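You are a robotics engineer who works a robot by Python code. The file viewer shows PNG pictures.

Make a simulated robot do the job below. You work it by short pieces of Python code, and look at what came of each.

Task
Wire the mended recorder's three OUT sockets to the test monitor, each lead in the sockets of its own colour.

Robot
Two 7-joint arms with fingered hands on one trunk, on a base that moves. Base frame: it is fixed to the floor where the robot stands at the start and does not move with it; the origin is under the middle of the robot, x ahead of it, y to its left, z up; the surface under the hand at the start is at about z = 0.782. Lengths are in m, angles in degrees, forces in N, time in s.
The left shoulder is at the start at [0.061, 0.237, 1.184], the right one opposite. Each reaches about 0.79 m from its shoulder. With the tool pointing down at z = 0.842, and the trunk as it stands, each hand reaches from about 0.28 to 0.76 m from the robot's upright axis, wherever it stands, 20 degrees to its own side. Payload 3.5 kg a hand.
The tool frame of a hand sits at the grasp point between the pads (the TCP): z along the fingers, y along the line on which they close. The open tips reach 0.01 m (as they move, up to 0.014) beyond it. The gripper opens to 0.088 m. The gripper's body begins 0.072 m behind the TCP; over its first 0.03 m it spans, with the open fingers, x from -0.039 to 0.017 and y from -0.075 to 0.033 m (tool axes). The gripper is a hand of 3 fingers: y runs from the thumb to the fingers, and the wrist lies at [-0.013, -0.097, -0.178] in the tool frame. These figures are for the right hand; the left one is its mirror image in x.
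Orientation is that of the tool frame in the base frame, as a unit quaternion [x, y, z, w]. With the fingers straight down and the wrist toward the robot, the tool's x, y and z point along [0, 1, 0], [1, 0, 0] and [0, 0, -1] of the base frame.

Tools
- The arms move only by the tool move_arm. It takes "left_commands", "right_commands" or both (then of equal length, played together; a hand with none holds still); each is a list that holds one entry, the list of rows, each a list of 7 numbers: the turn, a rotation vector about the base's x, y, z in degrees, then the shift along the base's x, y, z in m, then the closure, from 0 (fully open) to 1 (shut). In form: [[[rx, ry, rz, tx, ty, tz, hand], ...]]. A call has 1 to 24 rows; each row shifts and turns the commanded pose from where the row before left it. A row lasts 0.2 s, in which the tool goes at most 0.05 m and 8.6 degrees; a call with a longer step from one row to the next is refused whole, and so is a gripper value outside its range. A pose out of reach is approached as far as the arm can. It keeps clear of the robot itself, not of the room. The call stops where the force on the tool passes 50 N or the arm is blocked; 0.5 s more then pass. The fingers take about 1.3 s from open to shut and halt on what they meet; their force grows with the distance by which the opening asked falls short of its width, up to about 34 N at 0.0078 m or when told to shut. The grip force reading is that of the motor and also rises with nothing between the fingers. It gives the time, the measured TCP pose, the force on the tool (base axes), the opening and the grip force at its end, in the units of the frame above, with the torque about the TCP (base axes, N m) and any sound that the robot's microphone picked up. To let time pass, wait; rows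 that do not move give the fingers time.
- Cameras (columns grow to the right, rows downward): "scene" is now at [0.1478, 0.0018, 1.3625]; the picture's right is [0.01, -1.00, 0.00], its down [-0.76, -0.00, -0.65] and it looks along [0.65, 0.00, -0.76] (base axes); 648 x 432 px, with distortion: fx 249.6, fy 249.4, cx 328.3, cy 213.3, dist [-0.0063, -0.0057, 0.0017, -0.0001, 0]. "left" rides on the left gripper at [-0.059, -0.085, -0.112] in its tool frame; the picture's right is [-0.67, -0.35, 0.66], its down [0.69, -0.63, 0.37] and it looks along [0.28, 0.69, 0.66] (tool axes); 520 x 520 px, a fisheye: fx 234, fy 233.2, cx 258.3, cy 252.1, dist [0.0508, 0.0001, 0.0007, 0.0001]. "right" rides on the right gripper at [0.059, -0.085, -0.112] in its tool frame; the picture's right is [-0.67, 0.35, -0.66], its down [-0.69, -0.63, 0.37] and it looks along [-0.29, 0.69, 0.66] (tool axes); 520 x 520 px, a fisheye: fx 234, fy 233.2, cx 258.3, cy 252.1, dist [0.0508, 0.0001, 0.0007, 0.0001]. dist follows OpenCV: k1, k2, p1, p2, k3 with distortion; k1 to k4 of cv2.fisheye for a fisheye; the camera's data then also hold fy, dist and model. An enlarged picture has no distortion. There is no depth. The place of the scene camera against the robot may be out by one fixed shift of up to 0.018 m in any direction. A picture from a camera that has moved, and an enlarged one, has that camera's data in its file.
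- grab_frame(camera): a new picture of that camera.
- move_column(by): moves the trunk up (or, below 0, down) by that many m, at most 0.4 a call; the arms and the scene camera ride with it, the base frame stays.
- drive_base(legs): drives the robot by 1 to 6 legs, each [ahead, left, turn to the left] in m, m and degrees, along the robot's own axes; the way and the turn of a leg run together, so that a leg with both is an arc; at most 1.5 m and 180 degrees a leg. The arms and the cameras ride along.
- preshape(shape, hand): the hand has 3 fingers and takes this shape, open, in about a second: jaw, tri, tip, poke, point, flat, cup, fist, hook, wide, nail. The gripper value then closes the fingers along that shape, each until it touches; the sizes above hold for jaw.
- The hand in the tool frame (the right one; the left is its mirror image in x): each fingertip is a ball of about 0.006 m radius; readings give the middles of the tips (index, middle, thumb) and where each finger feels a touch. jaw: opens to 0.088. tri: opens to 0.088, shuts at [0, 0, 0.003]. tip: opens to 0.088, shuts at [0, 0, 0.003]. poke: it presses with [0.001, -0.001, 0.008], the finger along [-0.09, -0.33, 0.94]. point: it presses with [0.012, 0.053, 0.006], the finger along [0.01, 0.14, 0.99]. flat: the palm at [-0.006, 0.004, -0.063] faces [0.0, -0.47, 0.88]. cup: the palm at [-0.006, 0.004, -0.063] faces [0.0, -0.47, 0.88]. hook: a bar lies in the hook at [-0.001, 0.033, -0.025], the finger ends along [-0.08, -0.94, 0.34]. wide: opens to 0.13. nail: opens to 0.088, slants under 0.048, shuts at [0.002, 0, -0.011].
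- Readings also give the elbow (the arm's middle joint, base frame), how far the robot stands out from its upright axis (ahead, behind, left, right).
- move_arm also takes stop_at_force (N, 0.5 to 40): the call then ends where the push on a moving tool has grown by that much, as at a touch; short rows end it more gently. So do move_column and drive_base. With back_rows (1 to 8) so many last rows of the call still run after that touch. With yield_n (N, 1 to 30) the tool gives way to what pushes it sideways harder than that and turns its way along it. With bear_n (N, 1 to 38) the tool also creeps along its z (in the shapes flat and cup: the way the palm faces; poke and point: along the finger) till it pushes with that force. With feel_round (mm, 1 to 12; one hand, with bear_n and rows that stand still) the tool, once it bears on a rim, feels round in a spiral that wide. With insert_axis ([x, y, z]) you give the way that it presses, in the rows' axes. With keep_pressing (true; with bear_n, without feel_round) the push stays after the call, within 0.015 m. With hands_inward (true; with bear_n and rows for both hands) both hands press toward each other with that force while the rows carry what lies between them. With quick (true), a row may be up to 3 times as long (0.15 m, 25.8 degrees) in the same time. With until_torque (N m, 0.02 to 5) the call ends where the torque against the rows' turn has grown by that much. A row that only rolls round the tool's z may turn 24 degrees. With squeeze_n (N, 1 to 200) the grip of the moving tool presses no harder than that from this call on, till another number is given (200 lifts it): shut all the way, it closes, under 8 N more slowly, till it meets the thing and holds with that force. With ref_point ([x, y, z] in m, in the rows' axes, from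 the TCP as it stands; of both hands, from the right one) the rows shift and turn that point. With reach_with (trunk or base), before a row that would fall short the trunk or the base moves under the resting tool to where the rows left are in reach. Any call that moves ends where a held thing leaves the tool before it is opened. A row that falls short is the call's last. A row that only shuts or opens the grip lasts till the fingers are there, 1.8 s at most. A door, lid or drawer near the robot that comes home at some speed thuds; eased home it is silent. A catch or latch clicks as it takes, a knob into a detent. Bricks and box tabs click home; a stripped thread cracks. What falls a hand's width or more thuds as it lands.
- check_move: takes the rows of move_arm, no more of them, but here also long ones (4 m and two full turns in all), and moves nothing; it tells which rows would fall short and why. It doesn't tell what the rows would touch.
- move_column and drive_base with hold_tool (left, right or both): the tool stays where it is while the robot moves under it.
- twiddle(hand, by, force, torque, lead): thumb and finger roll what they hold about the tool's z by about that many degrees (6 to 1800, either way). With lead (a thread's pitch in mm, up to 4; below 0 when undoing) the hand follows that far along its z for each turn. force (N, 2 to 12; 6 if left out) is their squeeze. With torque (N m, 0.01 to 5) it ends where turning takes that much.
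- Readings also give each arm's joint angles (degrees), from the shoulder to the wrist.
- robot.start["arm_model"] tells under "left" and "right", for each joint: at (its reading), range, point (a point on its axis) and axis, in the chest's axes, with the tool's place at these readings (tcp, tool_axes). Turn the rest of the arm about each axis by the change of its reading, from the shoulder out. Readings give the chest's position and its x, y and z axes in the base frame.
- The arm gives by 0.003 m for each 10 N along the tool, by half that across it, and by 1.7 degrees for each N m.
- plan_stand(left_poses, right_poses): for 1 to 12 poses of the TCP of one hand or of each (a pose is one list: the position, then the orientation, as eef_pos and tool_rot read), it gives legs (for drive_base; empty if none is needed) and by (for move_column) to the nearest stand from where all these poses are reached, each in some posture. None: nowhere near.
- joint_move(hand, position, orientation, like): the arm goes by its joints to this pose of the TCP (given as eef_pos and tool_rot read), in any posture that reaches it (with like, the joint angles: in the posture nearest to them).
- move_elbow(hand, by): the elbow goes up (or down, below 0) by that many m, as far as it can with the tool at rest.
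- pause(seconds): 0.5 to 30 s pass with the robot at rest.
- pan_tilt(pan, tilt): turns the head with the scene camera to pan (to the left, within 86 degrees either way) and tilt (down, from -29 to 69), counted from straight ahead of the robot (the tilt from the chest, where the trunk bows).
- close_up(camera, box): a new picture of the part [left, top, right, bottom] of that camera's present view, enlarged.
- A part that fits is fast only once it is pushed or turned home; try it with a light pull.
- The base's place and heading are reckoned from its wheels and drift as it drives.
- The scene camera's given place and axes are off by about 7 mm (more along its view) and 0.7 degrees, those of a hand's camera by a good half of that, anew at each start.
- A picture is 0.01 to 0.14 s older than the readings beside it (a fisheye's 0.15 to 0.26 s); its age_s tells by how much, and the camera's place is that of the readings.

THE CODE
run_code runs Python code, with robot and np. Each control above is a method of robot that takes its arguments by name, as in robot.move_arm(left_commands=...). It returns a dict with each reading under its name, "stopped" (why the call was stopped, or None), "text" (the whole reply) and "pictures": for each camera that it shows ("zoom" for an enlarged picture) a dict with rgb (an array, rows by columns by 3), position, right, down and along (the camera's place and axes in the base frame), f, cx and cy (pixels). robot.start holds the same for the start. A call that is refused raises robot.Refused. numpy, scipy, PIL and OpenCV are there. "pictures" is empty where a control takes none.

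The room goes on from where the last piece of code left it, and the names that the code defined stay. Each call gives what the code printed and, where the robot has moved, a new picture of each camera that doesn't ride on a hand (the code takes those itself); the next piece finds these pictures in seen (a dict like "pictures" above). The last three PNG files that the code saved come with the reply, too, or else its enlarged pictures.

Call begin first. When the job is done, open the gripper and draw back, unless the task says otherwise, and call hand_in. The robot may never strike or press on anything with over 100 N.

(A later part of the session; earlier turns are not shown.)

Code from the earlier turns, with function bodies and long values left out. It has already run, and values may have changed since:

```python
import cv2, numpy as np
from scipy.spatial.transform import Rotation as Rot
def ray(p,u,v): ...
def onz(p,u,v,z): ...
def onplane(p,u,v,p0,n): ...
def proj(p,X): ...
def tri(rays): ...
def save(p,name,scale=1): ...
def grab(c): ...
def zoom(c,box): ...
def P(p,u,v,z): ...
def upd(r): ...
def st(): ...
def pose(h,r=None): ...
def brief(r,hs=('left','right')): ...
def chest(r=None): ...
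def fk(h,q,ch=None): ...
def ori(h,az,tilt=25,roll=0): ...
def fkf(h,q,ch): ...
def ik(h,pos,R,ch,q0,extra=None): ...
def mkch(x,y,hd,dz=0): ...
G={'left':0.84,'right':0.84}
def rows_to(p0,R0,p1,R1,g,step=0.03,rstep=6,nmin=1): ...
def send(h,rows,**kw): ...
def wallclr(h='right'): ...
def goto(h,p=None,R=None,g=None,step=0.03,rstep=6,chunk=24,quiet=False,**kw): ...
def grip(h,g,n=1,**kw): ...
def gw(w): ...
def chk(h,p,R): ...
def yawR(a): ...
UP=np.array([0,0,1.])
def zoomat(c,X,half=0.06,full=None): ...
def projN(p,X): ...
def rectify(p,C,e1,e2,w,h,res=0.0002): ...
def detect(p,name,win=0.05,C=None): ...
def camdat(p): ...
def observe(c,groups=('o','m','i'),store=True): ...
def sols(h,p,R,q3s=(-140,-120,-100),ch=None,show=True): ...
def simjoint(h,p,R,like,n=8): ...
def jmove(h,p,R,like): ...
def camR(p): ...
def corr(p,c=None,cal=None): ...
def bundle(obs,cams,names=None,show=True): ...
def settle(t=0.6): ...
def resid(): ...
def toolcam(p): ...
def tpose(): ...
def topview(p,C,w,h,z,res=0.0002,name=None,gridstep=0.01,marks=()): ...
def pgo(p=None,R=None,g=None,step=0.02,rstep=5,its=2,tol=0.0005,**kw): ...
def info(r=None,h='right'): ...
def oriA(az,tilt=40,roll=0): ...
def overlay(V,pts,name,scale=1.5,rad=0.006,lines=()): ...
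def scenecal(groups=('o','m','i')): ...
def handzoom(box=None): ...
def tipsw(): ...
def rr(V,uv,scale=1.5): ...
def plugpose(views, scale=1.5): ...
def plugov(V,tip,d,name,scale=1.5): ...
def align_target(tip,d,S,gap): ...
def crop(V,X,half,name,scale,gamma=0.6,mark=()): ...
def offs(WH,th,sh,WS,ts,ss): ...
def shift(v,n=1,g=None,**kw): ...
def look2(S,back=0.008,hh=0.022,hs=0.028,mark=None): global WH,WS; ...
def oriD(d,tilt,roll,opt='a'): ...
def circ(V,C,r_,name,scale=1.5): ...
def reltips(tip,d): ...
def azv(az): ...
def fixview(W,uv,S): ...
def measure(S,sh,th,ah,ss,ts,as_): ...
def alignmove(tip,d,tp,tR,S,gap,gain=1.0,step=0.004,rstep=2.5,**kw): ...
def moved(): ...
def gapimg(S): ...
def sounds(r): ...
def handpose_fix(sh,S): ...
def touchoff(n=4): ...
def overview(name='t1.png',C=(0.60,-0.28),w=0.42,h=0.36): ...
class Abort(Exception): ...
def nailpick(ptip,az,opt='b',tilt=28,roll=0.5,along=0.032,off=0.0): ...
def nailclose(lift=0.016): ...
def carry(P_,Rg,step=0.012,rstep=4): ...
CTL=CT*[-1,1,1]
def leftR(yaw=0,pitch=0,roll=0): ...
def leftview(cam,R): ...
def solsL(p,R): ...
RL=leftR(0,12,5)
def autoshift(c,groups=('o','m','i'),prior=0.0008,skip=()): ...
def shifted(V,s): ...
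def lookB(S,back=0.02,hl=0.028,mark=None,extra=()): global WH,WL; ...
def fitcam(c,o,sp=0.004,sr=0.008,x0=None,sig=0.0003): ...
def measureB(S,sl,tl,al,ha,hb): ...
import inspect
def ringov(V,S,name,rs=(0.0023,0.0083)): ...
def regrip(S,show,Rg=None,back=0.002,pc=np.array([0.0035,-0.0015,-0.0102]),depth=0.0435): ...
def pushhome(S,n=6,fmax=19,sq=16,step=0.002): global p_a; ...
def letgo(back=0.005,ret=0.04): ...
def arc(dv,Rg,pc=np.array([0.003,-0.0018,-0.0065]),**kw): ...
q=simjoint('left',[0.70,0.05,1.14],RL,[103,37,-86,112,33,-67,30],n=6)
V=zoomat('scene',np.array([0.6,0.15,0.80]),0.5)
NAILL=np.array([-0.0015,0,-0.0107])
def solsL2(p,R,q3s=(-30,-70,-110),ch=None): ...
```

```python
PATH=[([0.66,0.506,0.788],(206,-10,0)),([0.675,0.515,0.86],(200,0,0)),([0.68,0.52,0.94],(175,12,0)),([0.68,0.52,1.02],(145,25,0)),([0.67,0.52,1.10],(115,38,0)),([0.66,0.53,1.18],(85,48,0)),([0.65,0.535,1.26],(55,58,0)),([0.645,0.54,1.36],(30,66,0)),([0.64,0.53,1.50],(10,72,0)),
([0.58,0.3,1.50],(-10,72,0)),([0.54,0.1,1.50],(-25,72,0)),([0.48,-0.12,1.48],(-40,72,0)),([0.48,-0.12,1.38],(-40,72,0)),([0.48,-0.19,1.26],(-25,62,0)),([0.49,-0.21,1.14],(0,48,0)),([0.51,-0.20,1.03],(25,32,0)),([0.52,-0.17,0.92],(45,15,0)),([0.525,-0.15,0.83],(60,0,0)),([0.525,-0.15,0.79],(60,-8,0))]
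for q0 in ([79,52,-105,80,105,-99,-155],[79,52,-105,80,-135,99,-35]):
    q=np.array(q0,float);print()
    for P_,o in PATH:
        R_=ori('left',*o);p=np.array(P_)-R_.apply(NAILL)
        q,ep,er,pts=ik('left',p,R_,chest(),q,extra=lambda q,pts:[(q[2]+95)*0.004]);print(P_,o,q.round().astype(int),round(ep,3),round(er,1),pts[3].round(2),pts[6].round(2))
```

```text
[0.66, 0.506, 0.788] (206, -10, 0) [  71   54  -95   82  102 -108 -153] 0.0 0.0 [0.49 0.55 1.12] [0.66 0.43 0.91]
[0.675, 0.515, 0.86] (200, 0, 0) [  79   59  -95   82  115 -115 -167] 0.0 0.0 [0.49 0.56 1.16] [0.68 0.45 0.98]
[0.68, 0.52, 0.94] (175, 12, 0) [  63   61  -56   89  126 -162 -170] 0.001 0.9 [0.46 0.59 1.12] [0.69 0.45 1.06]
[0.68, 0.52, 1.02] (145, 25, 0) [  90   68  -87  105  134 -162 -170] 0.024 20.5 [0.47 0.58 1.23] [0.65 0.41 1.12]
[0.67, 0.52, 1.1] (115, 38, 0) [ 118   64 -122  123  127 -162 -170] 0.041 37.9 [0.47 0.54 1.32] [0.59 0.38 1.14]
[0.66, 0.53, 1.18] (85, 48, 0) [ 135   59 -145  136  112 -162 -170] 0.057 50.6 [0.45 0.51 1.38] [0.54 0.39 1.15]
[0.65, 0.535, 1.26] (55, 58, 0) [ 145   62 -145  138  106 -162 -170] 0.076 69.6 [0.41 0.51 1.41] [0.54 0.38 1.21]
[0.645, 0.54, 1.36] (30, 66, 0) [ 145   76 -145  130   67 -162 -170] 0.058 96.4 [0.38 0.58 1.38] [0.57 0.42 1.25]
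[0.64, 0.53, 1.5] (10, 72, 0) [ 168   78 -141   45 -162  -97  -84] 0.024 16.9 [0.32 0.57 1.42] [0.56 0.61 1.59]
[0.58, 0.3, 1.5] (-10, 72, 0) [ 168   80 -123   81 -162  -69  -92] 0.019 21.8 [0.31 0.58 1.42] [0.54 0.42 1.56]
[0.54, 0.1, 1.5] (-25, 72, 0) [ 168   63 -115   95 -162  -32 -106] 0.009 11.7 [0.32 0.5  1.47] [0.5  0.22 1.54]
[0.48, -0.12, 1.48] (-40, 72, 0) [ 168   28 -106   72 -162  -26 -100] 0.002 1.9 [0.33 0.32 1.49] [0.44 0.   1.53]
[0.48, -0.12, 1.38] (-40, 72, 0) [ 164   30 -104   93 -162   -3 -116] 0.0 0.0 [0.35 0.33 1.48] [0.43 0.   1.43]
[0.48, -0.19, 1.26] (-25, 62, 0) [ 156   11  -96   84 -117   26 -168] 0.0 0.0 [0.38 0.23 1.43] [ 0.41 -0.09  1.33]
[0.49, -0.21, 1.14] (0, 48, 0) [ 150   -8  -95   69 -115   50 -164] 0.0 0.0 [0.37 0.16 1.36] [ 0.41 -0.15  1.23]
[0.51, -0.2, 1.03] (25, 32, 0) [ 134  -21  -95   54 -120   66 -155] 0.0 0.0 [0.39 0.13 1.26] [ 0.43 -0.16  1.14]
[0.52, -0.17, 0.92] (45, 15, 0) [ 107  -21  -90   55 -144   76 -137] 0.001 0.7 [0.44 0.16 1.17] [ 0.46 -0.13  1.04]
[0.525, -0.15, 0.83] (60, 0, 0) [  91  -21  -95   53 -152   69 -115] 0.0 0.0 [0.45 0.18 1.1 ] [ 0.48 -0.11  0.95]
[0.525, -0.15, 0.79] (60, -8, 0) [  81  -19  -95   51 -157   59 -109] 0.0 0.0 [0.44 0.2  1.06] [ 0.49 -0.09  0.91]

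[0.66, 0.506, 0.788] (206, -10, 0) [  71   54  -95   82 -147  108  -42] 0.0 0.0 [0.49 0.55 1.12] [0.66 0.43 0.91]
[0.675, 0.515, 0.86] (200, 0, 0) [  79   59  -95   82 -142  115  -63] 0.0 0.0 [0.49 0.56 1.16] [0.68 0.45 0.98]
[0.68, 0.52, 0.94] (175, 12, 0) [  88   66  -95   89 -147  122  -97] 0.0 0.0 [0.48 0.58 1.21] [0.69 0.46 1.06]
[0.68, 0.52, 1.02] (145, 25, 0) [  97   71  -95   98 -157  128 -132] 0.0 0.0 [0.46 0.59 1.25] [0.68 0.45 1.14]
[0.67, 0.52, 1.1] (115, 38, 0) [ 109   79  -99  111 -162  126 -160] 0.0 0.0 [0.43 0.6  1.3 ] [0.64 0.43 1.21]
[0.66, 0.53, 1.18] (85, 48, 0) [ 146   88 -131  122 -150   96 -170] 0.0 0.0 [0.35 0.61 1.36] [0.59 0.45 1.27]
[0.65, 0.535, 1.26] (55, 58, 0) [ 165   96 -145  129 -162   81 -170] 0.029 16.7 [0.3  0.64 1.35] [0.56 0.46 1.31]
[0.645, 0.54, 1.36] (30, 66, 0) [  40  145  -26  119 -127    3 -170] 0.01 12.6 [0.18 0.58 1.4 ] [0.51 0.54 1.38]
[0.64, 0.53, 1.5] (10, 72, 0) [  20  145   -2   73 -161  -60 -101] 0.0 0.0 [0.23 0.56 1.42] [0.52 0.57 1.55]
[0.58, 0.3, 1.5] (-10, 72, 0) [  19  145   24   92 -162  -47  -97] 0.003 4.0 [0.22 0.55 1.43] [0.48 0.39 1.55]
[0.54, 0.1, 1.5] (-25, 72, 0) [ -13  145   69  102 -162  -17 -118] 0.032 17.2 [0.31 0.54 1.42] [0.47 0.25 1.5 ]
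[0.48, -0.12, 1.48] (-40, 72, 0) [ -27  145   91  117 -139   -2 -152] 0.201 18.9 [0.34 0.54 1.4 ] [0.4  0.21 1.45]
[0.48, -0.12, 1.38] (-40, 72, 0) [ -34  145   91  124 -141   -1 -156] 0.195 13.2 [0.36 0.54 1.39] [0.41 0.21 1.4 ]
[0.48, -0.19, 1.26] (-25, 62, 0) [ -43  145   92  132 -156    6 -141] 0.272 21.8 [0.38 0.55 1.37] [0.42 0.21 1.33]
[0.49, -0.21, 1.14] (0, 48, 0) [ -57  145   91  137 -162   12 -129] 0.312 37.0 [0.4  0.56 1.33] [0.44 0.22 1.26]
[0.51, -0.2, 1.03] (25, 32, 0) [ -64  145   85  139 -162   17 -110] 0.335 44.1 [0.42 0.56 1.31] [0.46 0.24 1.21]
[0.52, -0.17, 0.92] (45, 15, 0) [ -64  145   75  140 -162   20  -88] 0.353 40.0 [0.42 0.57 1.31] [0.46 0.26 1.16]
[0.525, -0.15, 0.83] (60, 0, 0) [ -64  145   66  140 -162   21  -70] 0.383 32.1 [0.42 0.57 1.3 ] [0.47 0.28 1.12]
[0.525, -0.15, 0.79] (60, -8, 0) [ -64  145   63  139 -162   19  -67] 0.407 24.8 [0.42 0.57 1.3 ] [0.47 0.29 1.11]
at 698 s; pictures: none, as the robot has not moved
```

```python
PATH=[([0.66,0.506,0.788],(206,-10,0)),([0.675,0.515,0.86],(212,0,0)),([0.68,0.52,0.94],(230,12,0)),([0.68,0.52,1.02],(255,28,0)),([0.67,0.52,1.10],(280,44,0)),([0.66,0.53,1.18],(300,56,0)),([0.65,0.535,1.26],(315,66,0)),([0.645,0.54,1.36],(325,74,0)),([0.64,0.53,1.48],(330,82,0)),
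([0.60,0.3,1.48],(325,82,0)),([0.56,0.1,1.48],(320,80,0)),([0.48,-0.12,1.47],(315,78,0)),([0.48,-0.12,1.38],(315,72,0)),([0.48,-0.19,1.26],(325,62,0)),([0.49,-0.21,1.14],(345,48,10)),([0.51,-0.20,1.03],(370,32,10)),([0.52,-0.17,0.92],(395,15,10)),([0.525,-0.15,0.83],(410,0,5)),([0.525,-0.15,0.79],(415,-8,0))]
for q0,q3 in (([79,52,-105,80,105,-99,-155],-100),([79,52,-105,80,105,-99,-155],-70),([79,52,-105,80,-135,99,-35],-95)):
    q=np.array(q0,float);print()
    for P_,o in PATH:
        R_=ori('left',*o);p=np.array(P_)-R_.apply(NAILL)
        q,ep,er,pts=ik('left',p,R_,chest(),q,extra=lambda q,pts:[(q[2]-q3)*0.004]);print(P_,o,q.round().astype(int),round(ep,3),round(er,1),pts[3].round(2),pts[6].round(2))
```

```text
[0.66, 0.506, 0.788] (206, -10, 0) [  74   53 -100   82  103 -105 -153] 0.0 0.0 [0.49 0.55 1.13] [0.66 0.43 0.91]
[0.675, 0.515, 0.86] (212, 0, 0) [  82   57 -100   76  124 -115 -161] 0.0 0.0 [0.5  0.55 1.17] [0.7  0.45 0.98]
[0.68, 0.52, 0.94] (230, 12, 0) [  89   56 -100   59  158 -137 -153] 0.0 0.0 [0.5  0.54 1.2 ] [0.74 0.49 1.06]
[0.68, 0.52, 1.02] (255, 28, 0) [  82   73  -76   72  162 -134 -135] 0.014 20.2 [0.45 0.6  1.21] [0.71 0.53 1.14]
[0.67, 0.52, 1.1] (280, 44, 0) [  48   73  -14   82  162 -130 -103] 0.021 28.3 [0.39 0.64 1.14] [0.66 0.58 1.2 ]
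[0.66, 0.53, 1.18] (300, 56, 0) [  41   63   16   84  162 -129  -80] 0.017 22.2 [0.39 0.64 1.09] [0.62 0.62 1.25]
[0.65, 0.535, 1.26] (315, 66, 0) [  48   60   28   82  162 -129  -66] 0.009 12.3 [0.41 0.62 1.1 ] [0.59 0.64 1.31]
[0.645, 0.54, 1.36] (325, 74, 0) [  66   63   28   73  162 -135  -56] 0.003 4.2 [0.44 0.61 1.17] [0.58 0.65 1.4 ]
[0.64, 0.53, 1.48] (330, 82, 0) [  90   73    5   56  162 -124  -67] 0.0 0.1 [0.43 0.61 1.27] [0.57 0.65 1.51]
[0.6, 0.3, 1.48] (325, 82, 0) [106  86 -43  96 162 -60 -86] 0.0 0.0 [0.38 0.62 1.31] [0.54 0.42 1.51]
[0.56, 0.1, 1.48] (320, 80, 0) [144  67 -85  99 162 -30 -91] 0.0 0.0 [0.39 0.52 1.42] [0.51 0.23 1.52]
[0.48, -0.12, 1.47] (315, 78, 0) [157  32 -91  79 162 -17 -84] 0.0 0.0 [0.38 0.34 1.47] [0.44 0.01 1.51]
[0.48, -0.12, 1.38] (315, 72, 0) [156  32 -96  91 162  -7 -87] 0.0 0.0 [0.39 0.34 1.46] [0.45 0.   1.43]
[0.48, -0.19, 1.26] (325, 62, 0) [ 164   10 -109   84  162    3  -70] 0.0 0.0 [0.34 0.23 1.44] [ 0.43 -0.08  1.33]
[0.49, -0.21, 1.14] (345, 48, 10) [ 153   -7 -101   67  111  -35    7] 0.0 0.0 [0.37 0.16 1.37] [ 0.42 -0.14  1.24]
[0.51, -0.2, 1.03] (370, 32, 10) [ 138  -21 -100   50  115  -56   30] 0.0 0.0 [0.39 0.13 1.28] [ 0.45 -0.17  1.15]
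[0.52, -0.17, 0.92] (395, 15, 10) [109 -21 -90  49  92 -70  62] 0.004 1.8 [0.44 0.15 1.18] [ 0.48 -0.14  1.05]
[0.525, -0.15, 0.83] (410, 0, 5) [  96  -20 -100   51   79  -57   86] 0.0 0.0 [0.45 0.17 1.12] [ 0.49 -0.11  0.96]
[0.525, -0.15, 0.79] (415, -8, 0) [  85  -18 -100   52   59  -52   99] 0.0 0.0 [0.45 0.19 1.08] [ 0.49 -0.09  0.91]

[0.66, 0.506, 0.788] (206, -10, 0) [  56   52  -70   82   96 -126 -150] 0.0 0.0 [0.46 0.56 1.06] [0.66 0.43 0.91]
[0.675, 0.515, 0.86] (212, 0, 0) [  65   55  -70   76  121 -139 -149] 0.0 0.0 [0.48 0.56 1.11] [0.7  0.45 0.98]
[0.68, 0.52, 0.94] (230, 12, 0) [  78   56  -76   59  162 -161 -132] 0.0 0.0 [0.5  0.55 1.16] [0.74 0.49 1.06]
[0.68, 0.52, 1.02] (255, 28, 0) [  82   73  -76   72  162 -134 -135] 0.014 20.2 [0.45 0.6  1.21] [0.71 0.53 1.14]
[0.67, 0.52, 1.1] (280, 44, 0) [  48   73  -14   82  162 -130 -103] 0.021 28.3 [0.39 0.64 1.14] [0.66 0.58 1.2 ]
[0.66, 0.53, 1.18] (300, 56, 0) [  41   63   16   84  162 -129  -80] 0.017 22.2 [0.39 0.64 1.09] [0.62 0.62 1.25]
[0.65, 0.535, 1.26] (315, 66, 0) [  48   60   28   82  162 -129  -66] 0.009 12.3 [0.41 0.62 1.1 ] [0.59 0.64 1.31]
[0.645, 0.54, 1.36] (325, 74, 0) [  66   63   29   73  162 -135  -56] 0.003 4.2 [0.44 0.61 1.17] [0.58 0.65 1.4 ]
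[0.64, 0.53, 1.48] (330, 82, 0) [  90   73    5   56  162 -124  -67] 0.0 0.0 [0.43 0.61 1.27] [0.57 0.65 1.51]
[0.6, 0.3, 1.48] (325, 82, 0) [106  86 -43  95 162 -60 -86] 0.0 0.0 [0.38 0.62 1.31] [0.54 0.42 1.51]
[0.56, 0.1, 1.48] (320, 80, 0) [133  66 -70  99 145 -35 -75] 0.0 0.0 [0.42 0.52 1.39] [0.51 0.23 1.52]
[0.48, -0.12, 1.47] (315, 78, 0) [144  30 -70  79 120 -29 -51] 0.0 0.0 [0.43 0.34 1.43] [0.44 0.01 1.51]
[0.48, -0.12, 1.38] (315, 72, 0) [136  30 -70  91 100 -29 -32] 0.0 0.0 [0.46 0.34 1.4 ] [0.45 0.   1.43]
[0.48, -0.19, 1.26] (325, 62, 0) [129  10 -70  84  77 -42  -3] 0.0 0.0 [0.47 0.25 1.34] [ 0.43 -0.08  1.33]
[0.49, -0.21, 1.14] (345, 48, 10) [126  -9 -70  67  83 -69  12] 0.0 0.0 [0.45 0.17 1.28] [ 0.42 -0.14  1.24]
[0.51, -0.2, 1.03] (370, 32, 10) [120 -21 -77  50  89 -75  34] 0.0 0.0 [0.42 0.14 1.22] [ 0.45 -0.17  1.15]
[0.52, -0.17, 0.92] (395, 15, 10) [109 -21 -90  49  91 -70  62] 0.004 1.8 [0.44 0.15 1.17] [ 0.48 -0.14  1.05]
[0.525, -0.15, 0.83] (410, 0, 5) [ 74 -21 -72  51  53 -75  76] 0.0 0.0 [0.43 0.2  1.05] [ 0.49 -0.11  0.96]
[0.525, -0.15, 0.79] (415, -8, 0) [ 62 -20 -70  52  36 -66  79] 0.0 0.0 [0.41 0.21 1.  ] [ 0.49 -0.09  0.91]

[0.66, 0.506, 0.788] (206, -10, 0) [  71   54  -95   82 -147  108  -42] 0.0 0.0 [0.49 0.55 1.12] [0.66 0.43 0.91]
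[0.675, 0.515, 0.86] (212, 0, 0) [  80   57  -95   76 -137  119  -59] 0.0 0.0 [0.49 0.55 1.16] [0.7  0.45 0.98]
[0.68, 0.52, 0.94] (230, 12, 0) [  87   57  -95   59 -132  141  -79] 0.0 0.0 [0.5  0.54 1.19] [0.74 0.49 1.06]
[0.68, 0.52, 1.02] (255, 28, 0) [ 101   52 -130   37 -102  162 -102] 0.0 0.1 [0.51 0.51 1.23] [0.75 0.55 1.14]
[0.67, 0.52, 1.1] (280, 44, 0) [ 108   66 -133   44  -77  162  -85] 0.001 0.7 [0.47 0.56 1.28] [0.72 0.6  1.2 ]
[0.66, 0.53, 1.18] (300, 56, 0) [ 99  86 -95  58 -60 137 -38] 0.0 0.0 [0.4  0.63 1.27] [0.67 0.64 1.26]
[0.65, 0.535, 1.26] (315, 66, 0) [107  98 -95  69 -39 113 -14] 0.0 0.0 [0.34 0.65 1.29] [0.62 0.66 1.32]
[0.645, 0.54, 1.36] (325, 74, 0) [121 102 -95  69 -35 102   2] 0.0 0.0 [0.31 0.65 1.3 ] [0.59 0.66 1.41]
[0.64, 0.53, 1.48] (330, 82, 0) [136  95 -95  57 -37 100  14] 0.0 0.0 [0.33 0.63 1.34] [0.57 0.65 1.51]
[0.6, 0.3, 1.48] (325, 82, 0) [145  92 -95  96 -23  53  44] 0.0 0.0 [0.33 0.62 1.36] [0.54 0.42 1.51]
[0.56, 0.1, 1.48] (320, 80, 0) [151  67 -95  99 -18  28  62] 0.0 0.0 [0.37 0.52 1.43] [0.51 0.23 1.52]
[0.48, -0.12, 1.47] (315, 78, 0) [160  32 -95  79 -12  16  76] 0.0 0.0 [0.37 0.34 1.47] [0.44 0.01 1.51]
[0.48, -0.12, 1.38] (315, 72, 0) [156  32 -96  91 -21   7  89] 0.0 0.0 [0.39 0.34 1.46] [0.45 0.   1.43]
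[0.48, -0.19, 1.26] (325, 62, 0) [152  13 -96  85  76 -14  11] 0.0 0.0 [0.4  0.25 1.42] [ 0.43 -0.08  1.33]
[0.49, -0.21, 1.14] (345, 48, 10) [148  -6 -95  67 104 -42  10] 0.0 0.0 [0.39 0.17 1.36] [ 0.42 -0.14  1.24]
[0.51, -0.2, 1.03] (370, 32, 10) [134 -20 -95  50 109 -60  32] 0.0 0.0 [0.4  0.13 1.27] [ 0.45 -0.17  1.15]
[0.52, -0.17, 0.92] (395, 15, 10) [109 -21 -90  49  92 -70  62] 0.004 1.8 [0.44 0.15 1.18] [ 0.48 -0.14  1.05]
[0.525, -0.15, 0.83] (410, 0, 5) [ 92 -19 -95  51  74 -61  85] 0.0 0.0 [0.45 0.18 1.11] [ 0.49 -0.11  0.96]
[0.525, -0.15, 0.79] (415, -8, 0) [ 81 -18 -95  52  55 -55  96] 0.0 0.0 [0.45 0.2  1.07] [ 0.49 -0.09  0.91]
at 698 s; pictures: none, as the robot has not moved
```

```python
def oriP(az,el,roll,t0=-10):
    p=azv(az);side=np.cross(p,UP)
    return Rot.from_rotvec(side*np.radians(el))*ori('left',az,t0,roll)
R_=oriP(206,0,30);print('z',R_.apply([0,0,1]).round(2),'x',oriP(206,40,0).apply([1,0,0]).round(2))
PATH=[([0.66,0.506,0.788],(206,0,0)),([0.67,0.512,0.85],(206,10,12)),([0.68,0.515,0.93],(210,25,32)),([0.68,0.515,1.01],(215,42,55)),([0.67,0.515,1.09],(220,56,72)),([0.66,0.52,1.17],(225,68,85)),([0.65,0.53,1.26],(230,78,92)),([0.645,0.535,1.36],(235,85,98)),([0.64,0.535,1.48],(240,90,100)),
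([0.60,0.3,1.48],(235,90,95)),([0.56,0.1,1.48],(230,90,90)),([0.48,-0.12,1.47],(225,90,90))]
for q0,q3 in (([79,52,-105,80,105,-99,-155],-95),([79,52,-105,80,-135,99,-35],-95),([79,52,-105,80,-135,99,-35],-70)):
    q=np.array(q0,float);print()
    for P_,o in PATH:
        R_=oriP(*o);p=np.array(P_)-R_.apply(NAILL)
        q,ep,er,pts=ik('left',p,R_,chest(),q,extra=lambda q,pts:[(q[2]-q3)*0.004]);print(P_,o,q.round().astype(int),round(ep,3),round(er,1),pts[3].round(2),pts[6].round(2),(p+R_.apply(CTL)).round(2))
```

```text
z [ 0.37 -0.37 -0.85] x [-0.78 -0.38  0.5 ]

[0.66, 0.506, 0.788] (206, 0, 0) [  71   54  -95   82  102 -108 -153] 0.0 0.0 [0.49 0.55 1.12] [0.66 0.43 0.91] [0.73 0.45 0.9 ]
[0.67, 0.512, 0.85] (206, 10, 12) [  78   64  -95   84  115 -101 -170] 0.0 0.0 [0.47 0.58 1.17] [0.68 0.47 0.98] [0.75 0.48 0.97]
[0.68, 0.515, 0.93] (210, 25, 32) [  62   68  -55   75  138 -125 -170] 0.0 0.0 [0.44 0.61 1.14] [0.7  0.54 1.07] [0.77 0.55 1.04]
[0.68, 0.515, 1.01] (215, 42, 55) [  51   69  -28   69  162 -137 -153] 0.002 2.3 [0.41 0.63 1.13] [0.68 0.59 1.12] [0.75 0.62 1.08]
[0.67, 0.515, 1.09] (220, 56, 72) [  36   64    6   81  162 -131 -129] 0.006 8.3 [0.38 0.64 1.08] [0.64 0.61 1.17] [0.71 0.65 1.12]
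[0.66, 0.52, 1.17] (225, 68, 85) [  36   58   23   85  162 -127 -105] 0.004 5.6 [0.38 0.63 1.06] [0.61 0.63 1.23] [0.66 0.66 1.17]
[0.65, 0.53, 1.26] (230, 78, 92) [  46   59   31   84  162 -128  -83] 0.001 1.8 [0.41 0.62 1.09] [0.59 0.64 1.31] [0.62 0.67 1.24]
[0.645, 0.535, 1.36] (235, 85, 98) [  51   78   18   79  162 -104  -86] 0.0 0.0 [0.37 0.66 1.18] [0.57 0.64 1.4 ] [0.59 0.66 1.33]
[0.64, 0.535, 1.48] (240, 90, 100) [  87   86  -11   64  162 -103  -77] 0.0 0.0 [0.38 0.64 1.28] [0.55 0.64 1.52] [0.57 0.65 1.44]
[0.6, 0.3, 1.48] (235, 90, 95) [121  90 -61  98 162 -55 -85] 0.0 0.0 [0.36 0.62 1.34] [0.53 0.41 1.52] [0.55 0.43 1.44]
[0.56, 0.1, 1.48] (230, 90, 90) [144  67 -85  99 162 -30 -91] 0.0 0.0 [0.39 0.52 1.42] [0.51 0.23 1.52] [0.53 0.24 1.44]
[0.48, -0.12, 1.47] (225, 90, 90) [157  33 -92  81 162 -14 -87] 0.0 0.0 [0.38 0.34 1.47] [0.44 0.01 1.51] [0.46 0.02 1.43]

[0.66, 0.506, 0.788] (206, 0, 0) [  71   54  -95   82 -147  108  -42] 0.0 0.0 [0.49 0.55 1.12] [0.66 0.43 0.91] [0.73 0.45 0.9 ]
[0.67, 0.512, 0.85] (206, 10, 12) [  78   64  -95   84 -127  101  -52] 0.0 0.0 [0.47 0.58 1.17] [0.68 0.47 0.98] [0.75 0.48 0.97]
[0.68, 0.515, 0.93] (210, 25, 32) [ 85  73 -95  75 -98 102 -70] 0.0 0.0 [0.45 0.6  1.21] [0.7  0.54 1.07] [0.77 0.55 1.04]
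[0.68, 0.515, 1.01] (215, 42, 55) [ 87  79 -95  67 -72 110 -76] 0.0 0.0 [0.42 0.62 1.23] [0.69 0.6  1.12] [0.75 0.62 1.08]
[0.67, 0.515, 1.09] (220, 56, 72) [ 89  90 -95  72 -50 107 -64] 0.0 0.0 [0.38 0.65 1.25] [0.66 0.63 1.17] [0.71 0.65 1.12]
[0.66, 0.52, 1.17] (225, 68, 85) [ 95 101 -95  81 -33  97 -44] 0.0 0.0 [0.33 0.66 1.27] [0.62 0.64 1.23] [0.66 0.66 1.17]
[0.65, 0.53, 1.26] (230, 78, 92) [106 108 -95  84 -27  91 -21] 0.0 0.0 [0.29 0.67 1.28] [0.59 0.65 1.31] [0.62 0.67 1.24]
[0.645, 0.535, 1.36] (235, 85, 98) [122 109 -95  82 -31  83   7] 0.0 0.0 [0.28 0.67 1.29] [0.57 0.64 1.4 ] [0.59 0.66 1.33]
[0.64, 0.535, 1.48] (240, 90, 100) [140 100 -95  66 -43  87  27] 0.0 0.0 [0.31 0.64 1.33] [0.55 0.64 1.52] [0.57 0.65 1.44]
[0.6, 0.3, 1.48] (235, 90, 95) [147  92 -95  98 -31  50  55] 0.0 0.0 [0.33 0.62 1.36] [0.53 0.41 1.52] [0.55 0.43 1.44]
[0.56, 0.1, 1.48] (230, 90, 90) [151  67 -95  99 -18  28  63] 0.0 0.0 [0.37 0.52 1.43] [0.51 0.23 1.52] [0.53 0.24 1.44]
[0.48, -0.12, 1.47] (225, 90, 90) [160  32 -95  81 -11  13  75] 0.0 0.0 [0.37 0.34 1.47] [0.44 0.01 1.51] [0.46 0.02 1.43]

[0.66, 0.506, 0.788] (206, 0, 0) [  62   54  -80   82 -162  119  -51] 0.0 0.0 [0.47 0.56 1.09] [0.66 0.43 0.91] [0.73 0.45 0.9 ]
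[0.67, 0.512, 0.85] (206, 10, 12) [  63   63  -70   84 -148  118  -64] 0.0 0.0 [0.45 0.59 1.12] [0.68 0.47 0.98] [0.75 0.48 0.97]
[0.68, 0.515, 0.93] (210, 25, 32) [  70   71  -70   75 -116  115  -73] 0.0 0.0 [0.44 0.61 1.17] [0.7  0.54 1.07] [0.77 0.55 1.04]
[0.68, 0.515, 1.01] (215, 42, 55) [ 72  78 -70  67 -87 118 -74] 0.0 0.0 [0.42 0.63 1.2 ] [0.69 0.6  1.12] [0.75 0.62 1.08]
[0.67, 0.515, 1.09] (220, 56, 72) [ 72  89 -70  72 -60 111 -59] 0.0 0.0 [0.38 0.65 1.22] [0.66 0.63 1.17] [0.71 0.65 1.12]
[0.66, 0.52, 1.17] (225, 68, 85) [ 74 100 -70  81 -37  98 -40] 0.0 0.0 [0.33 0.67 1.25] [0.62 0.64 1.23] [0.66 0.66 1.17]
[0.65, 0.53, 1.26] (230, 78, 92) [ 82 107 -70  84 -28  91 -19] 0.0 0.0 [0.29 0.67 1.28] [0.59 0.65 1.31] [0.62 0.67 1.24]
[0.645, 0.535, 1.36] (235, 85, 98) [ 98 109 -70  82 -30  83   7] 0.0 0.0 [0.28 0.67 1.29] [0.57 0.64 1.4 ] [0.59 0.66 1.33]
[0.64, 0.535, 1.48] (240, 90, 100) [121  99 -70  66 -49  89  31] 0.0 0.0 [0.32 0.65 1.32] [0.55 0.64 1.52] [0.57 0.65 1.44]
[0.6, 0.3, 1.48] (235, 90, 95) [127  91 -70  98 -43  54  63] 0.0 0.0 [0.35 0.62 1.34] [0.53 0.41 1.52] [0.55 0.43 1.44]
[0.56, 0.1, 1.48] (230, 90, 90) [133  66 -70  99 -52  35  86] 0.0 0.0 [0.42 0.52 1.39] [0.51 0.23 1.52] [0.53 0.24 1.44]
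[0.48, -0.12, 1.47] (225, 90, 90) [143  30 -70  80 -79  27 118] 0.0 0.0 [0.43 0.34 1.43] [0.44 0.01 1.51] [0.46 0.02 1.43]
at 698 s; pictures: none, as the robot has not moved
```

```python
R_=oriP(215,35,50)
q1=simjoint('left',[0.62,0.38,1.14],R_,[110,70,-95,100,-85,80,-60],n=9)
```

```text
target [114.  87. -97.  99. -71. 104. -43.] 0.0 0.0
 tcp [0.697 0.049 1.142] cam [0.577 0.14  1.115] wr [0.528 0.145 1.2  ] elb [0.535 0.427 1.257]
 tcp [0.71  0.046 1.173] cam [0.616 0.16  1.135] wr [0.558 0.175 1.213] elb [0.526 0.455 1.269]
 tcp [0.711 0.053 1.197] cam [0.649 0.186 1.157] wr [0.585 0.21  1.228] elb [0.514 0.483 1.28 ]
 tcp [0.703 0.072 1.207] cam [0.675 0.219 1.179] wr [0.607 0.248 1.243] elb [0.499 0.51  1.29 ]
 tcp [0.691 0.106 1.202] cam [0.695 0.258 1.198] wr [0.624 0.289 1.26 ] elb [0.482 0.535 1.298]
 tcp [0.679 0.157 1.185] cam [0.707 0.304 1.213] wr [0.636 0.334 1.276] elb [0.462 0.559 1.304]
 tcp [0.665 0.223 1.165] cam [0.711 0.356 1.224] wr [0.643 0.38  1.291] elb [0.439 0.582 1.308]
 tcp [0.647 0.3   1.148] cam [0.706 0.414 1.231] wr [0.643 0.429 1.305] elb [0.415 0.603 1.31 ]
 tcp [0.62 0.38 1.14] cam [0.691 0.476 1.235] wr [0.638 0.478 1.317] elb [0.389 0.621 1.309]
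at 698 s; pictures: none, as the robot has not moved
```

```python
r=jmove('left',[0.62,0.38,1.14],R_,q1)
r=upd(robot.preshape(shape='nail',hand='left'));G['left']=gw(0.022)
r=goto('left',[0.645,0.44,1.02],oriP(210,15,25),g=gw(0.022),step=0.025,rstep=6)
Rg=oriP(206,0,0)
r=goto('left',np.array([0.655,0.495,0.90])-Rg.apply(NAILL),Rg,step=0.02,rstep=5,stop_at_force=8)
settle()
f=grab('left');save(f['rgb'],'t2.png')
V=zoomat('left',np.array([0.655,0.515,0.788]),0.08)
topview(V,(0.655,0.515),0.14,0.14,0.788,0.0002,'t1.png',0.01)
print(st()['left_fingertips'])
```

```text
t 701.7 stopped None
left [0.6188, 0.3797, 1.1399] [-0.42, 0.795, -0.432, -0.068] F [-1.0, -0.2, -0.6] M [0.01, -0.02, 0.04] w 0.0135 g 0.0 elb [0.3873, 0.6274, 1.3024] q [111.5, 87.1, -92.8, 99.9, -72.7, 105.4, -41.8]
left at [0.6471 0.4392 1.02  ] err [ 0.0021 -0.0008  0.    ] 0.3 F [-0.6, -0.5, 0.1] w 0.0223 g 0.1 elb [0.4357, 0.5965, 1.2968] q [109.1, 76.7, -104.7, 100.2, -102.5, 106.8, -49.2]
left at [0.654  0.4957 0.8898] err [-0.0013  0.0005  0.0006] 0.24 F [0.7, 0.4, -0.1] w 0.0228 g 0.1 elb [0.4888, 0.5458, 1.2424] q [99.8, 60.5, -118.5, 97.7, -126.5, 103.5, -35.4]
[[-0.0022, 0.0169, -0.0101], [0.0068, -0.0028, -0.0395], [-0.0009, -0.0181, -0.0127]]
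at 711 s; pictures: scene, t2.png, t1.png
```

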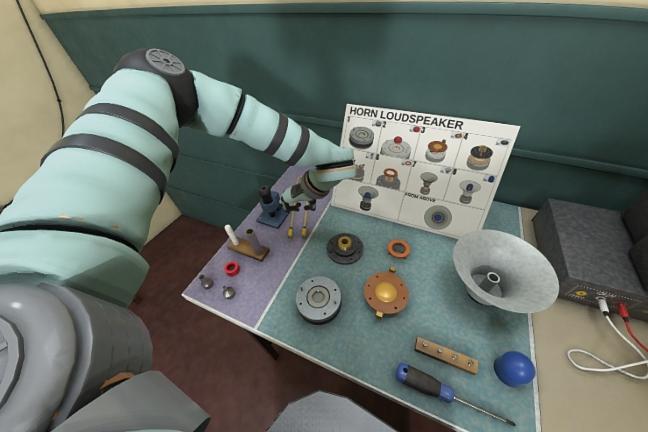

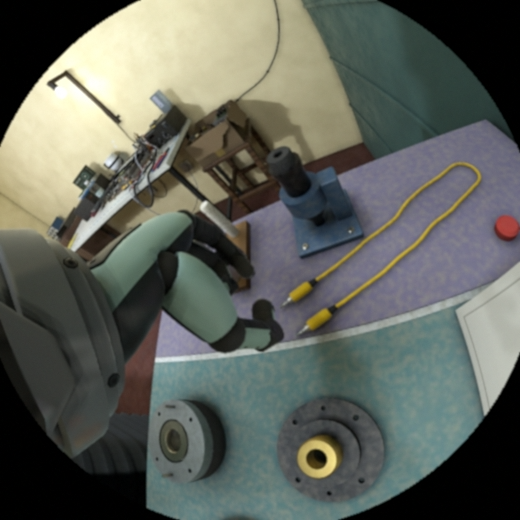

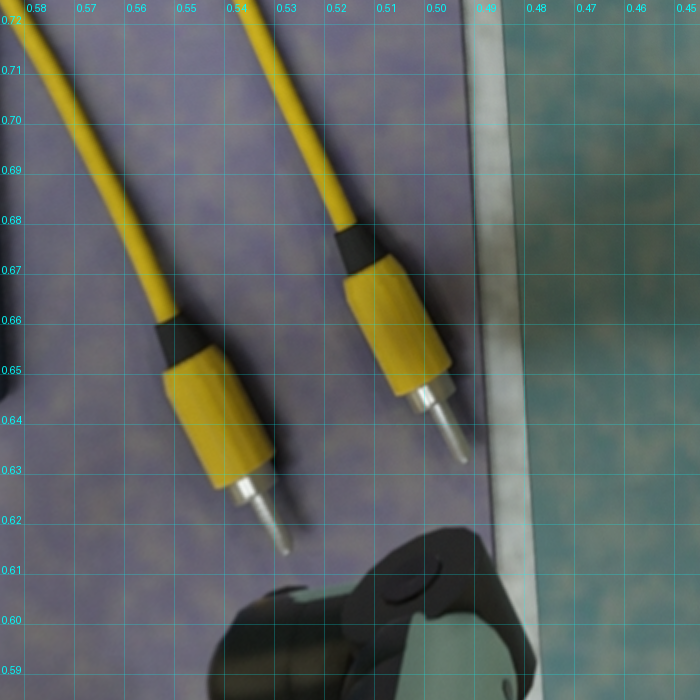

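```python
def tipsL():
    p,R=pose('left');return np.array([p+R.apply(t) for t in st()['left_fingertips']])
def shiftL(v,n=1,g=None,**kw):
    v=np.array(v)/n;return send('left',[[0,0,0,*map(float,v),G['left'] if g is None else g]]*n,**kw)
Rg=oriP(207,0,0.5);gp=np.array([0.6594,0.5041,0.788])
grip('left',gw(0.021))
r=goto('left',gp+[0,0,0.022]-Rg.apply(NAILL),Rg,step=0.01,rstep=4,stop_at_force=4);settle()
print(tipsL().round(4))
V=zoomat('left',np.array([0.655,0.515,0.788]),0.06)
topview(V,(0.655,0.515),0.10,0.10,0.788,0.00014,'t1.png',0.01,marks=tipsL())
V=zoomat('scene',np.array([0.66,0.50,0.85]),0.2);save(V['rgb'],'t2.png')
```

```text
left at [0.6594 0.5025 0.7974] err [-0.0004 -0.0017 -0.0018] 0.32 F [0.3, -1.9, -0.4] w 0.0215 g 0.1 elb [0.507, 0.5359, 1.1761] q [87.1, 53.3, -116.8, 86.1, -127.5, 94.9, -31.0]
[[0.6523 0.5172 0.8073]
 [0.6486 0.4943 0.8353]
 [0.6668 0.4878 0.81  ]]
at 716 s; pictures: scene, t1.png, t2.png
```

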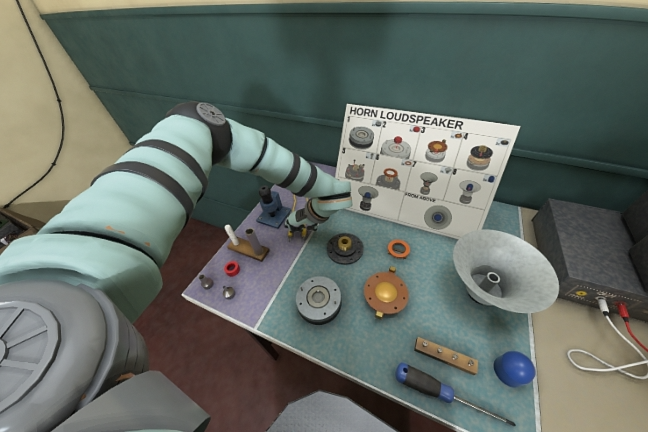

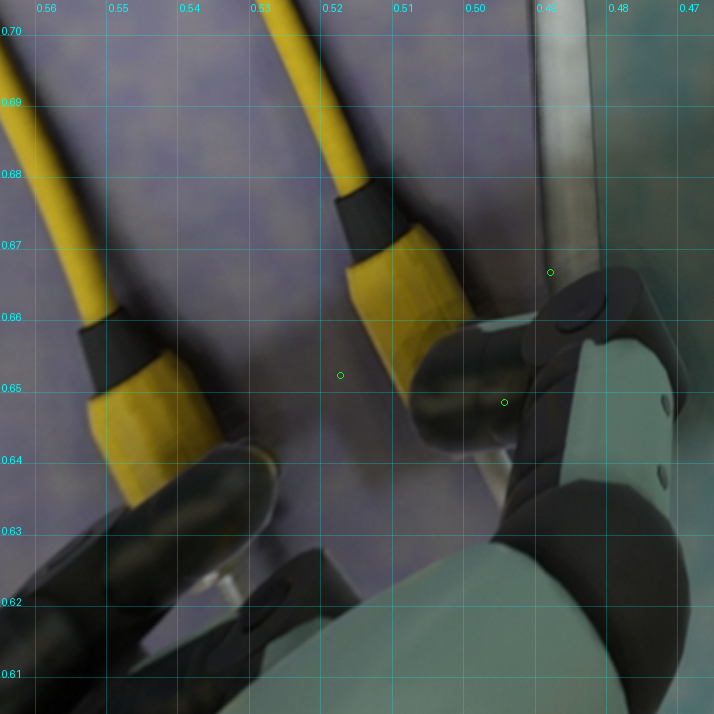

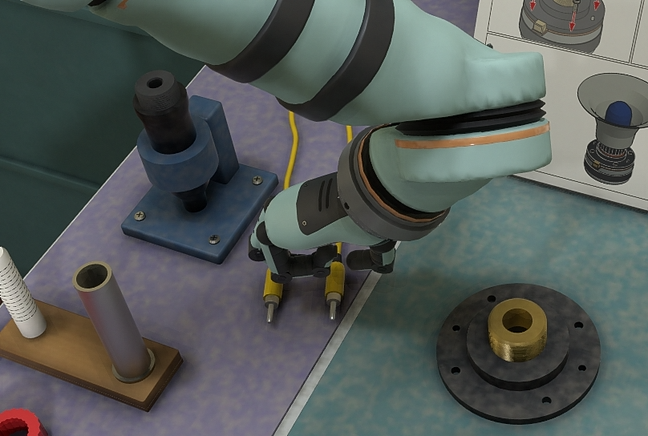

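```python
print(st()['left_mean force'])
Rg=oriP(207,0,-2.5);gp=np.array([0.6592,0.5048,0.788])
r=goto('left',gp+[0,0,0.012]-Rg.apply(NAILL),Rg,step=0.005,rstep=2,stop_at_force=4);settle();print(tipsL().round(4).tolist())
r=shiftL([0,0,-0.015],15,stop_at_force=3);print(r['stopped']);settle();print(tipsL().round(4).tolist(),st().get('left_touch'),st()['left_mean force'])
def lz(half=0.04):
    p,R=pose('left');return zoomat('left',p+R.apply(NAILL),half)
a0=lz();save(a0['rgb'],'t1.png')
```

```text
[0.05, 0.11, 0.06]
left at [0.66   0.5064 0.7911] err [0.0007 0.001  0.0019] 0.4 F [0.2, -0.3, -0.3] w 0.0215 g 0.0 elb [0.5104, 0.5213, 1.1664] q [86.4, 50.4, -118.0, 82.8, -127.5, 96.5, -31.7]
[[0.6531, 0.5203, 0.8017], [0.6501, 0.4961, 0.8286], [0.6679, 0.4909, 0.8027]]
stopped in row 15 (left hand): the force on the tool changed by as much as was asked; the commanded pose now lies on the row's line, as far along as the tool got
[[0.6534, 0.5218, 0.792], [0.6502, 0.4967, 0.8179], [0.668, 0.4915, 0.792]] [[0.001, 0.0332, -0.0142], None, None] [0.13, 0.06, 0.31]
at 722 s; pictures: scene, t1.png
```

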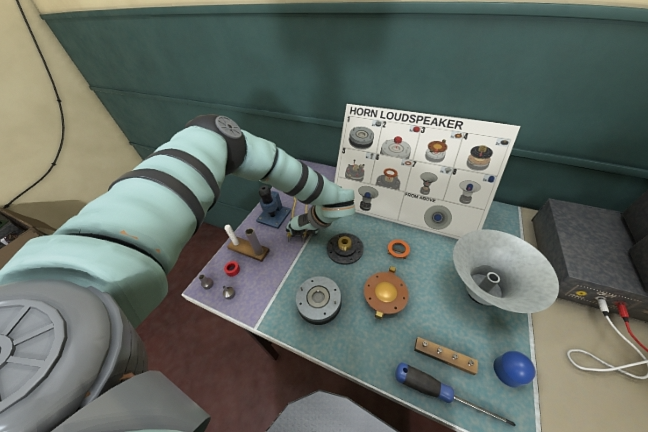

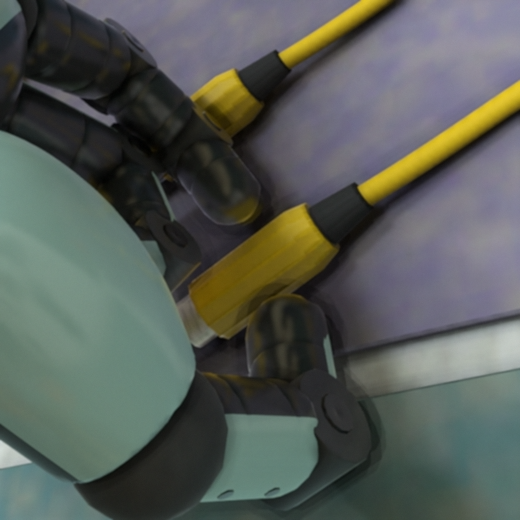

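```python
shiftL([0.0011,-0.0022,0.001],1);grip('left',gw(0.0172));settle();print(tipsL().round(4).tolist(),st().get('left_touch'))
r=shiftL([0,0,-0.008],8,stop_at_force=3);print(r['stopped']);settle();print(tipsL().round(4).tolist(),st().get('left_touch'),st()['left_mean force'])
a0=lz();save(a0['rgb'],'t1.png')
```

```text
[[0.6549, 0.5177, 0.7893], [0.6505, 0.4942, 0.8163], [0.6676, 0.4909, 0.7889]] None
stopped in row 4 (left hand): the force on the tool changed by as much as was asked; the commanded pose now lies on the row's line, as far along as the tool got
[[0.6541, 0.5171, 0.7894], [0.6497, 0.4937, 0.8164], [0.6669, 0.4903, 0.7891]] [None, None, [0.0018, -0.0159, -0.0047]] [1.05, 0.17, 3.25]
at 726 s; pictures: scene, t1.png
```

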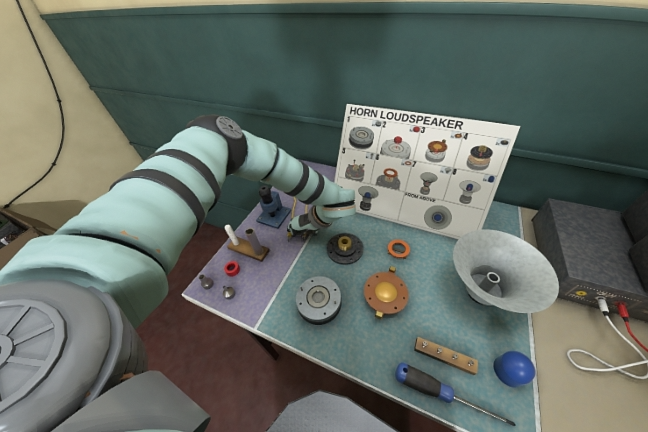

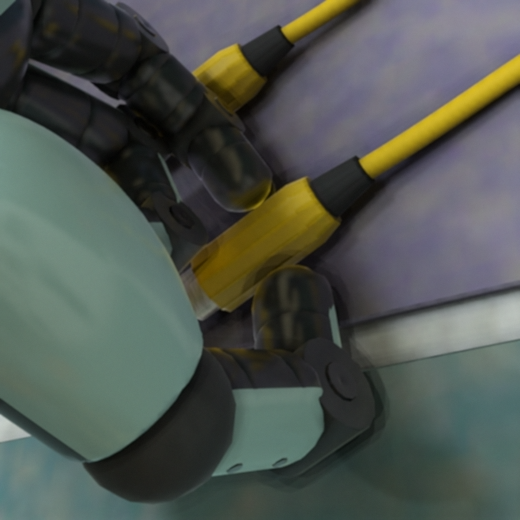

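```python
def touchL():
    r=st();t=r.get('left_touch');f=r['left_fingertips']
    try: print('touch',((np.array(t[0],float)-f[0])*1000).round(1),((np.array(t[2],float)-f[2])*1000).round(1),end=' ')
    except Exception: print('touch',t,end=' ')
    print('w',r['left_width'],'g',r['left_grip_force'],'F',r.get('left_mean force'),'q',r['left_joint angles'])
grip('left',1.0,squeeze_n=5);settle();touchL();print(tipsL().round(4).tolist());a1=lz()
r=shiftL([0,0,0.02],3,squeeze_n=9);print(r['stopped']);settle();touchL();settle();touchL();a2=lz()
save(np.hstack([a1['rgb'],a2['rgb']]),'t1.png')
```

```text
touch [ 0.2 -2.4 -0.1] [-0.3  4.3  1.5] w 0.0059 g 5.4 F [-0.74, -0.59, 1.21] q [84.7, 48.8, -117.7, 80.2, -127.4, 95.5, -31.6]
[[0.6606, 0.5118, 0.7875], [0.6502, 0.4943, 0.8224], [0.6679, 0.4939, 0.7888]]
None
touch [ 0.1 -4.6 -0.9] [-0.1  4.8  0.7] w 0.0063 g 4.3 F [-0.09, 0.02, -0.21] q [87.2, 50.7, -118.2, 83.0, -127.1, 96.9, -32.2]
touch [ 0.3 -3.5 -0.7] [-0.3  5.2  0.9] w 0.0063 g 4.1 F [0.04, 0.04, -0.24] q [87.2, 50.7, -118.2, 83.0, -127.1, 96.9, -32.2]
at 731 s; pictures: scene, t1.png
```

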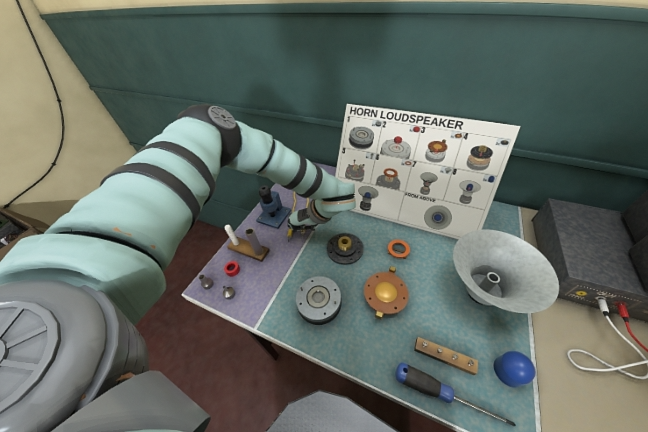

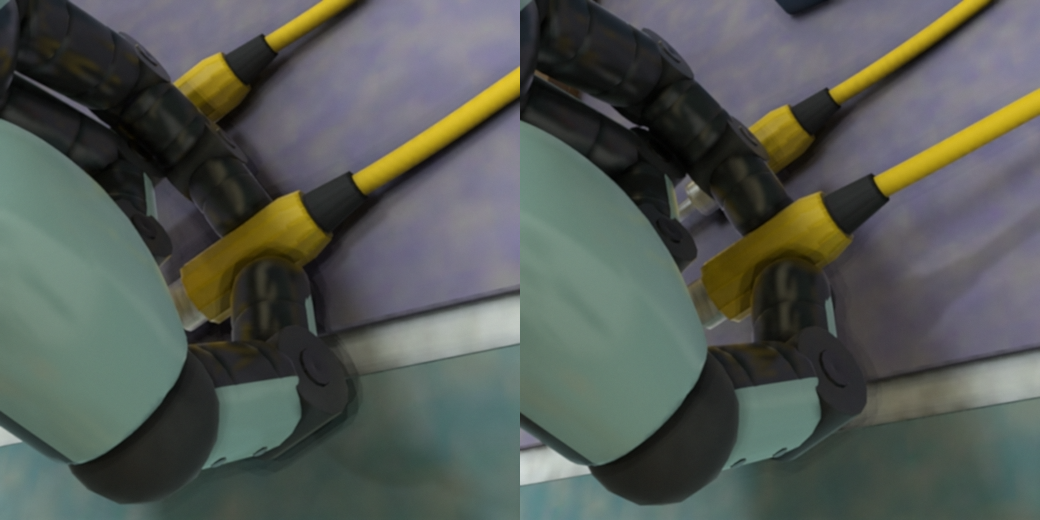

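```python
def carryL(P_,Rg,step=0.012,rstep=3,**kw):
    p0,R0=pose('left');rows=rows_to(p0,R0,np.array(P_)-Rg.apply(NAILL),Rg,G['left'],step,rstep)
    for i in range(0,len(rows),24):
        r=send('left',rows[i:i+24],**kw)
        if r['stopped']: print(r['stopped']);raise Abort()
    p1,R1=pose('left')
    print('err',((p1+R1.apply(NAILL)-P_)*1000).round(0),round(np.degrees((R1*Rg.inv()).magnitude()),1),'w',r['left_width'],'g',r['left_grip_force'],'elb',r['left_elbow'],'q',r['left_joint angles'],sounds(r))
carryL([0.67,0.512,0.85],oriP(207,12,10));settle();a1=lz()
carryL([0.68,0.515,0.93],oriP(210,30,30));settle();a2=lz();touchL()
save(np.hstack([a1['rgb'],a2['rgb']]),'t1.png')
V=zoomat('scene',np.array([0.72,0.56,0.85]),0.3);save(V['rgb'],'t2.png')
RP=ori('right',-15,28,30);PP=np.array([0.71,-0.385,1.20])
sols('right',PP,RP,q3s=(-135,-115));print(st()['right_joint angles'])
```

```text
err [-1. -1.  2.] 0.2 w 0.0059 g 4.2 elb [0.4881, 0.5611, 1.2035] q [89.5, 61.5, -111.5, 82.9, -113.9, 93.8, -49.9] []
err [1. 1. 2.] 0.3 w 0.0058 g 3.9 elb [0.4627, 0.5896, 1.2248] q [90.9, 69.2, -104.3, 70.0, -92.7, 105.8, -76.6] []
touch [ 0.3 -3.8 -0.4] [0.2 4.  1.8] w 0.0058 g 3.8 F [0.14, 0.22, -0.1] q [90.9, 69.2, -104.3, 70.0, -92.7, 105.8, -76.5]
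     [ 134   77 -135   57  -68   84   53] elb [ 0.364 -0.295  1.354]
     [ 134   77 -135   57  160  -84  -78] elb [ 0.364 -0.295  1.354]
     [ 125   81 -115   57  -83   90   55] elb [ 0.364 -0.309  1.331]
     [ 125   81 -115   57  150  -90  -71] elb [ 0.365 -0.309  1.331]
[102.7, 87.0, -115.1, 103.4, 112.7, -43.1, -66.8]
at 736 s; pictures: scene, t1.png, t2.png
```

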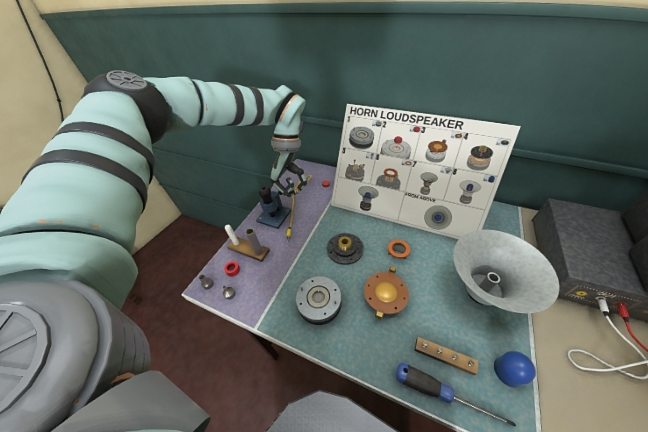

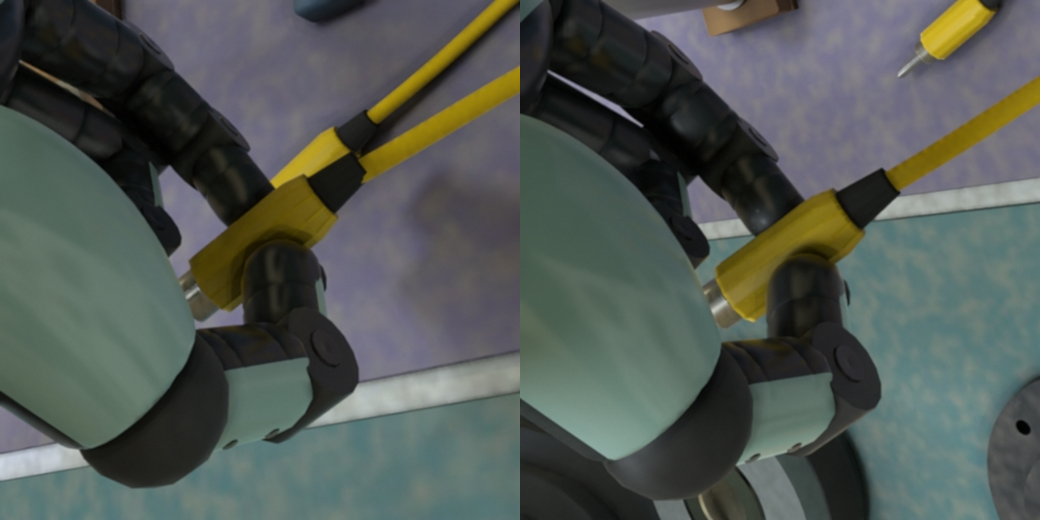

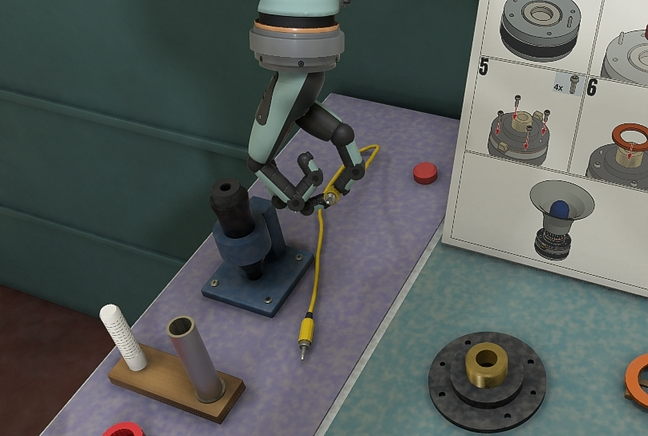

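```python
r=goto('right',[0.685,-0.29,1.08],ori('right',-10,30,30),step=0.02,rstep=4,chunk=3,stop_at_force=8)
r=goto('right',[0.715,-0.36,1.20],ori('right',-20,36,30),step=0.02,rstep=4,chunk=3,stop_at_force=8)
settle();touchL()
f=grab('right');save(f['rgb'],'t1.png')
```

```text
right at [ 0.6855 -0.2898  1.0798] err [ 0.0005  0.0002 -0.0002] 0.1 F [0.5, -0.1, -1.0] w 0.0241 g 0.0 elb [0.3253, -0.3416, 1.3021] q [115.7, 91.0, -110.7, 95.0, 126.4, -65.1, -60.1]
right at [ 0.7161 -0.3603  1.201 ] err [ 0.0011 -0.0003  0.001 ] 0.39 F [0.5, 0.1, 0.0] w 0.0241 g 0.0 elb [0.3411, -0.3248, 1.3255] q [122.6, 86.9, -106.5, 71.2, 136.6, -81.6, -63.9]
touch [ 1.2 -4.  -1.1] [-1.3  5.3 -0.5] w 0.0069 g 4.3 F [0.07, 0.15, -0.22] q [90.8, 69.2, -104.3, 70.0, -92.7, 105.7, -76.5]
at 751 s; pictures: scene, t1.png
```

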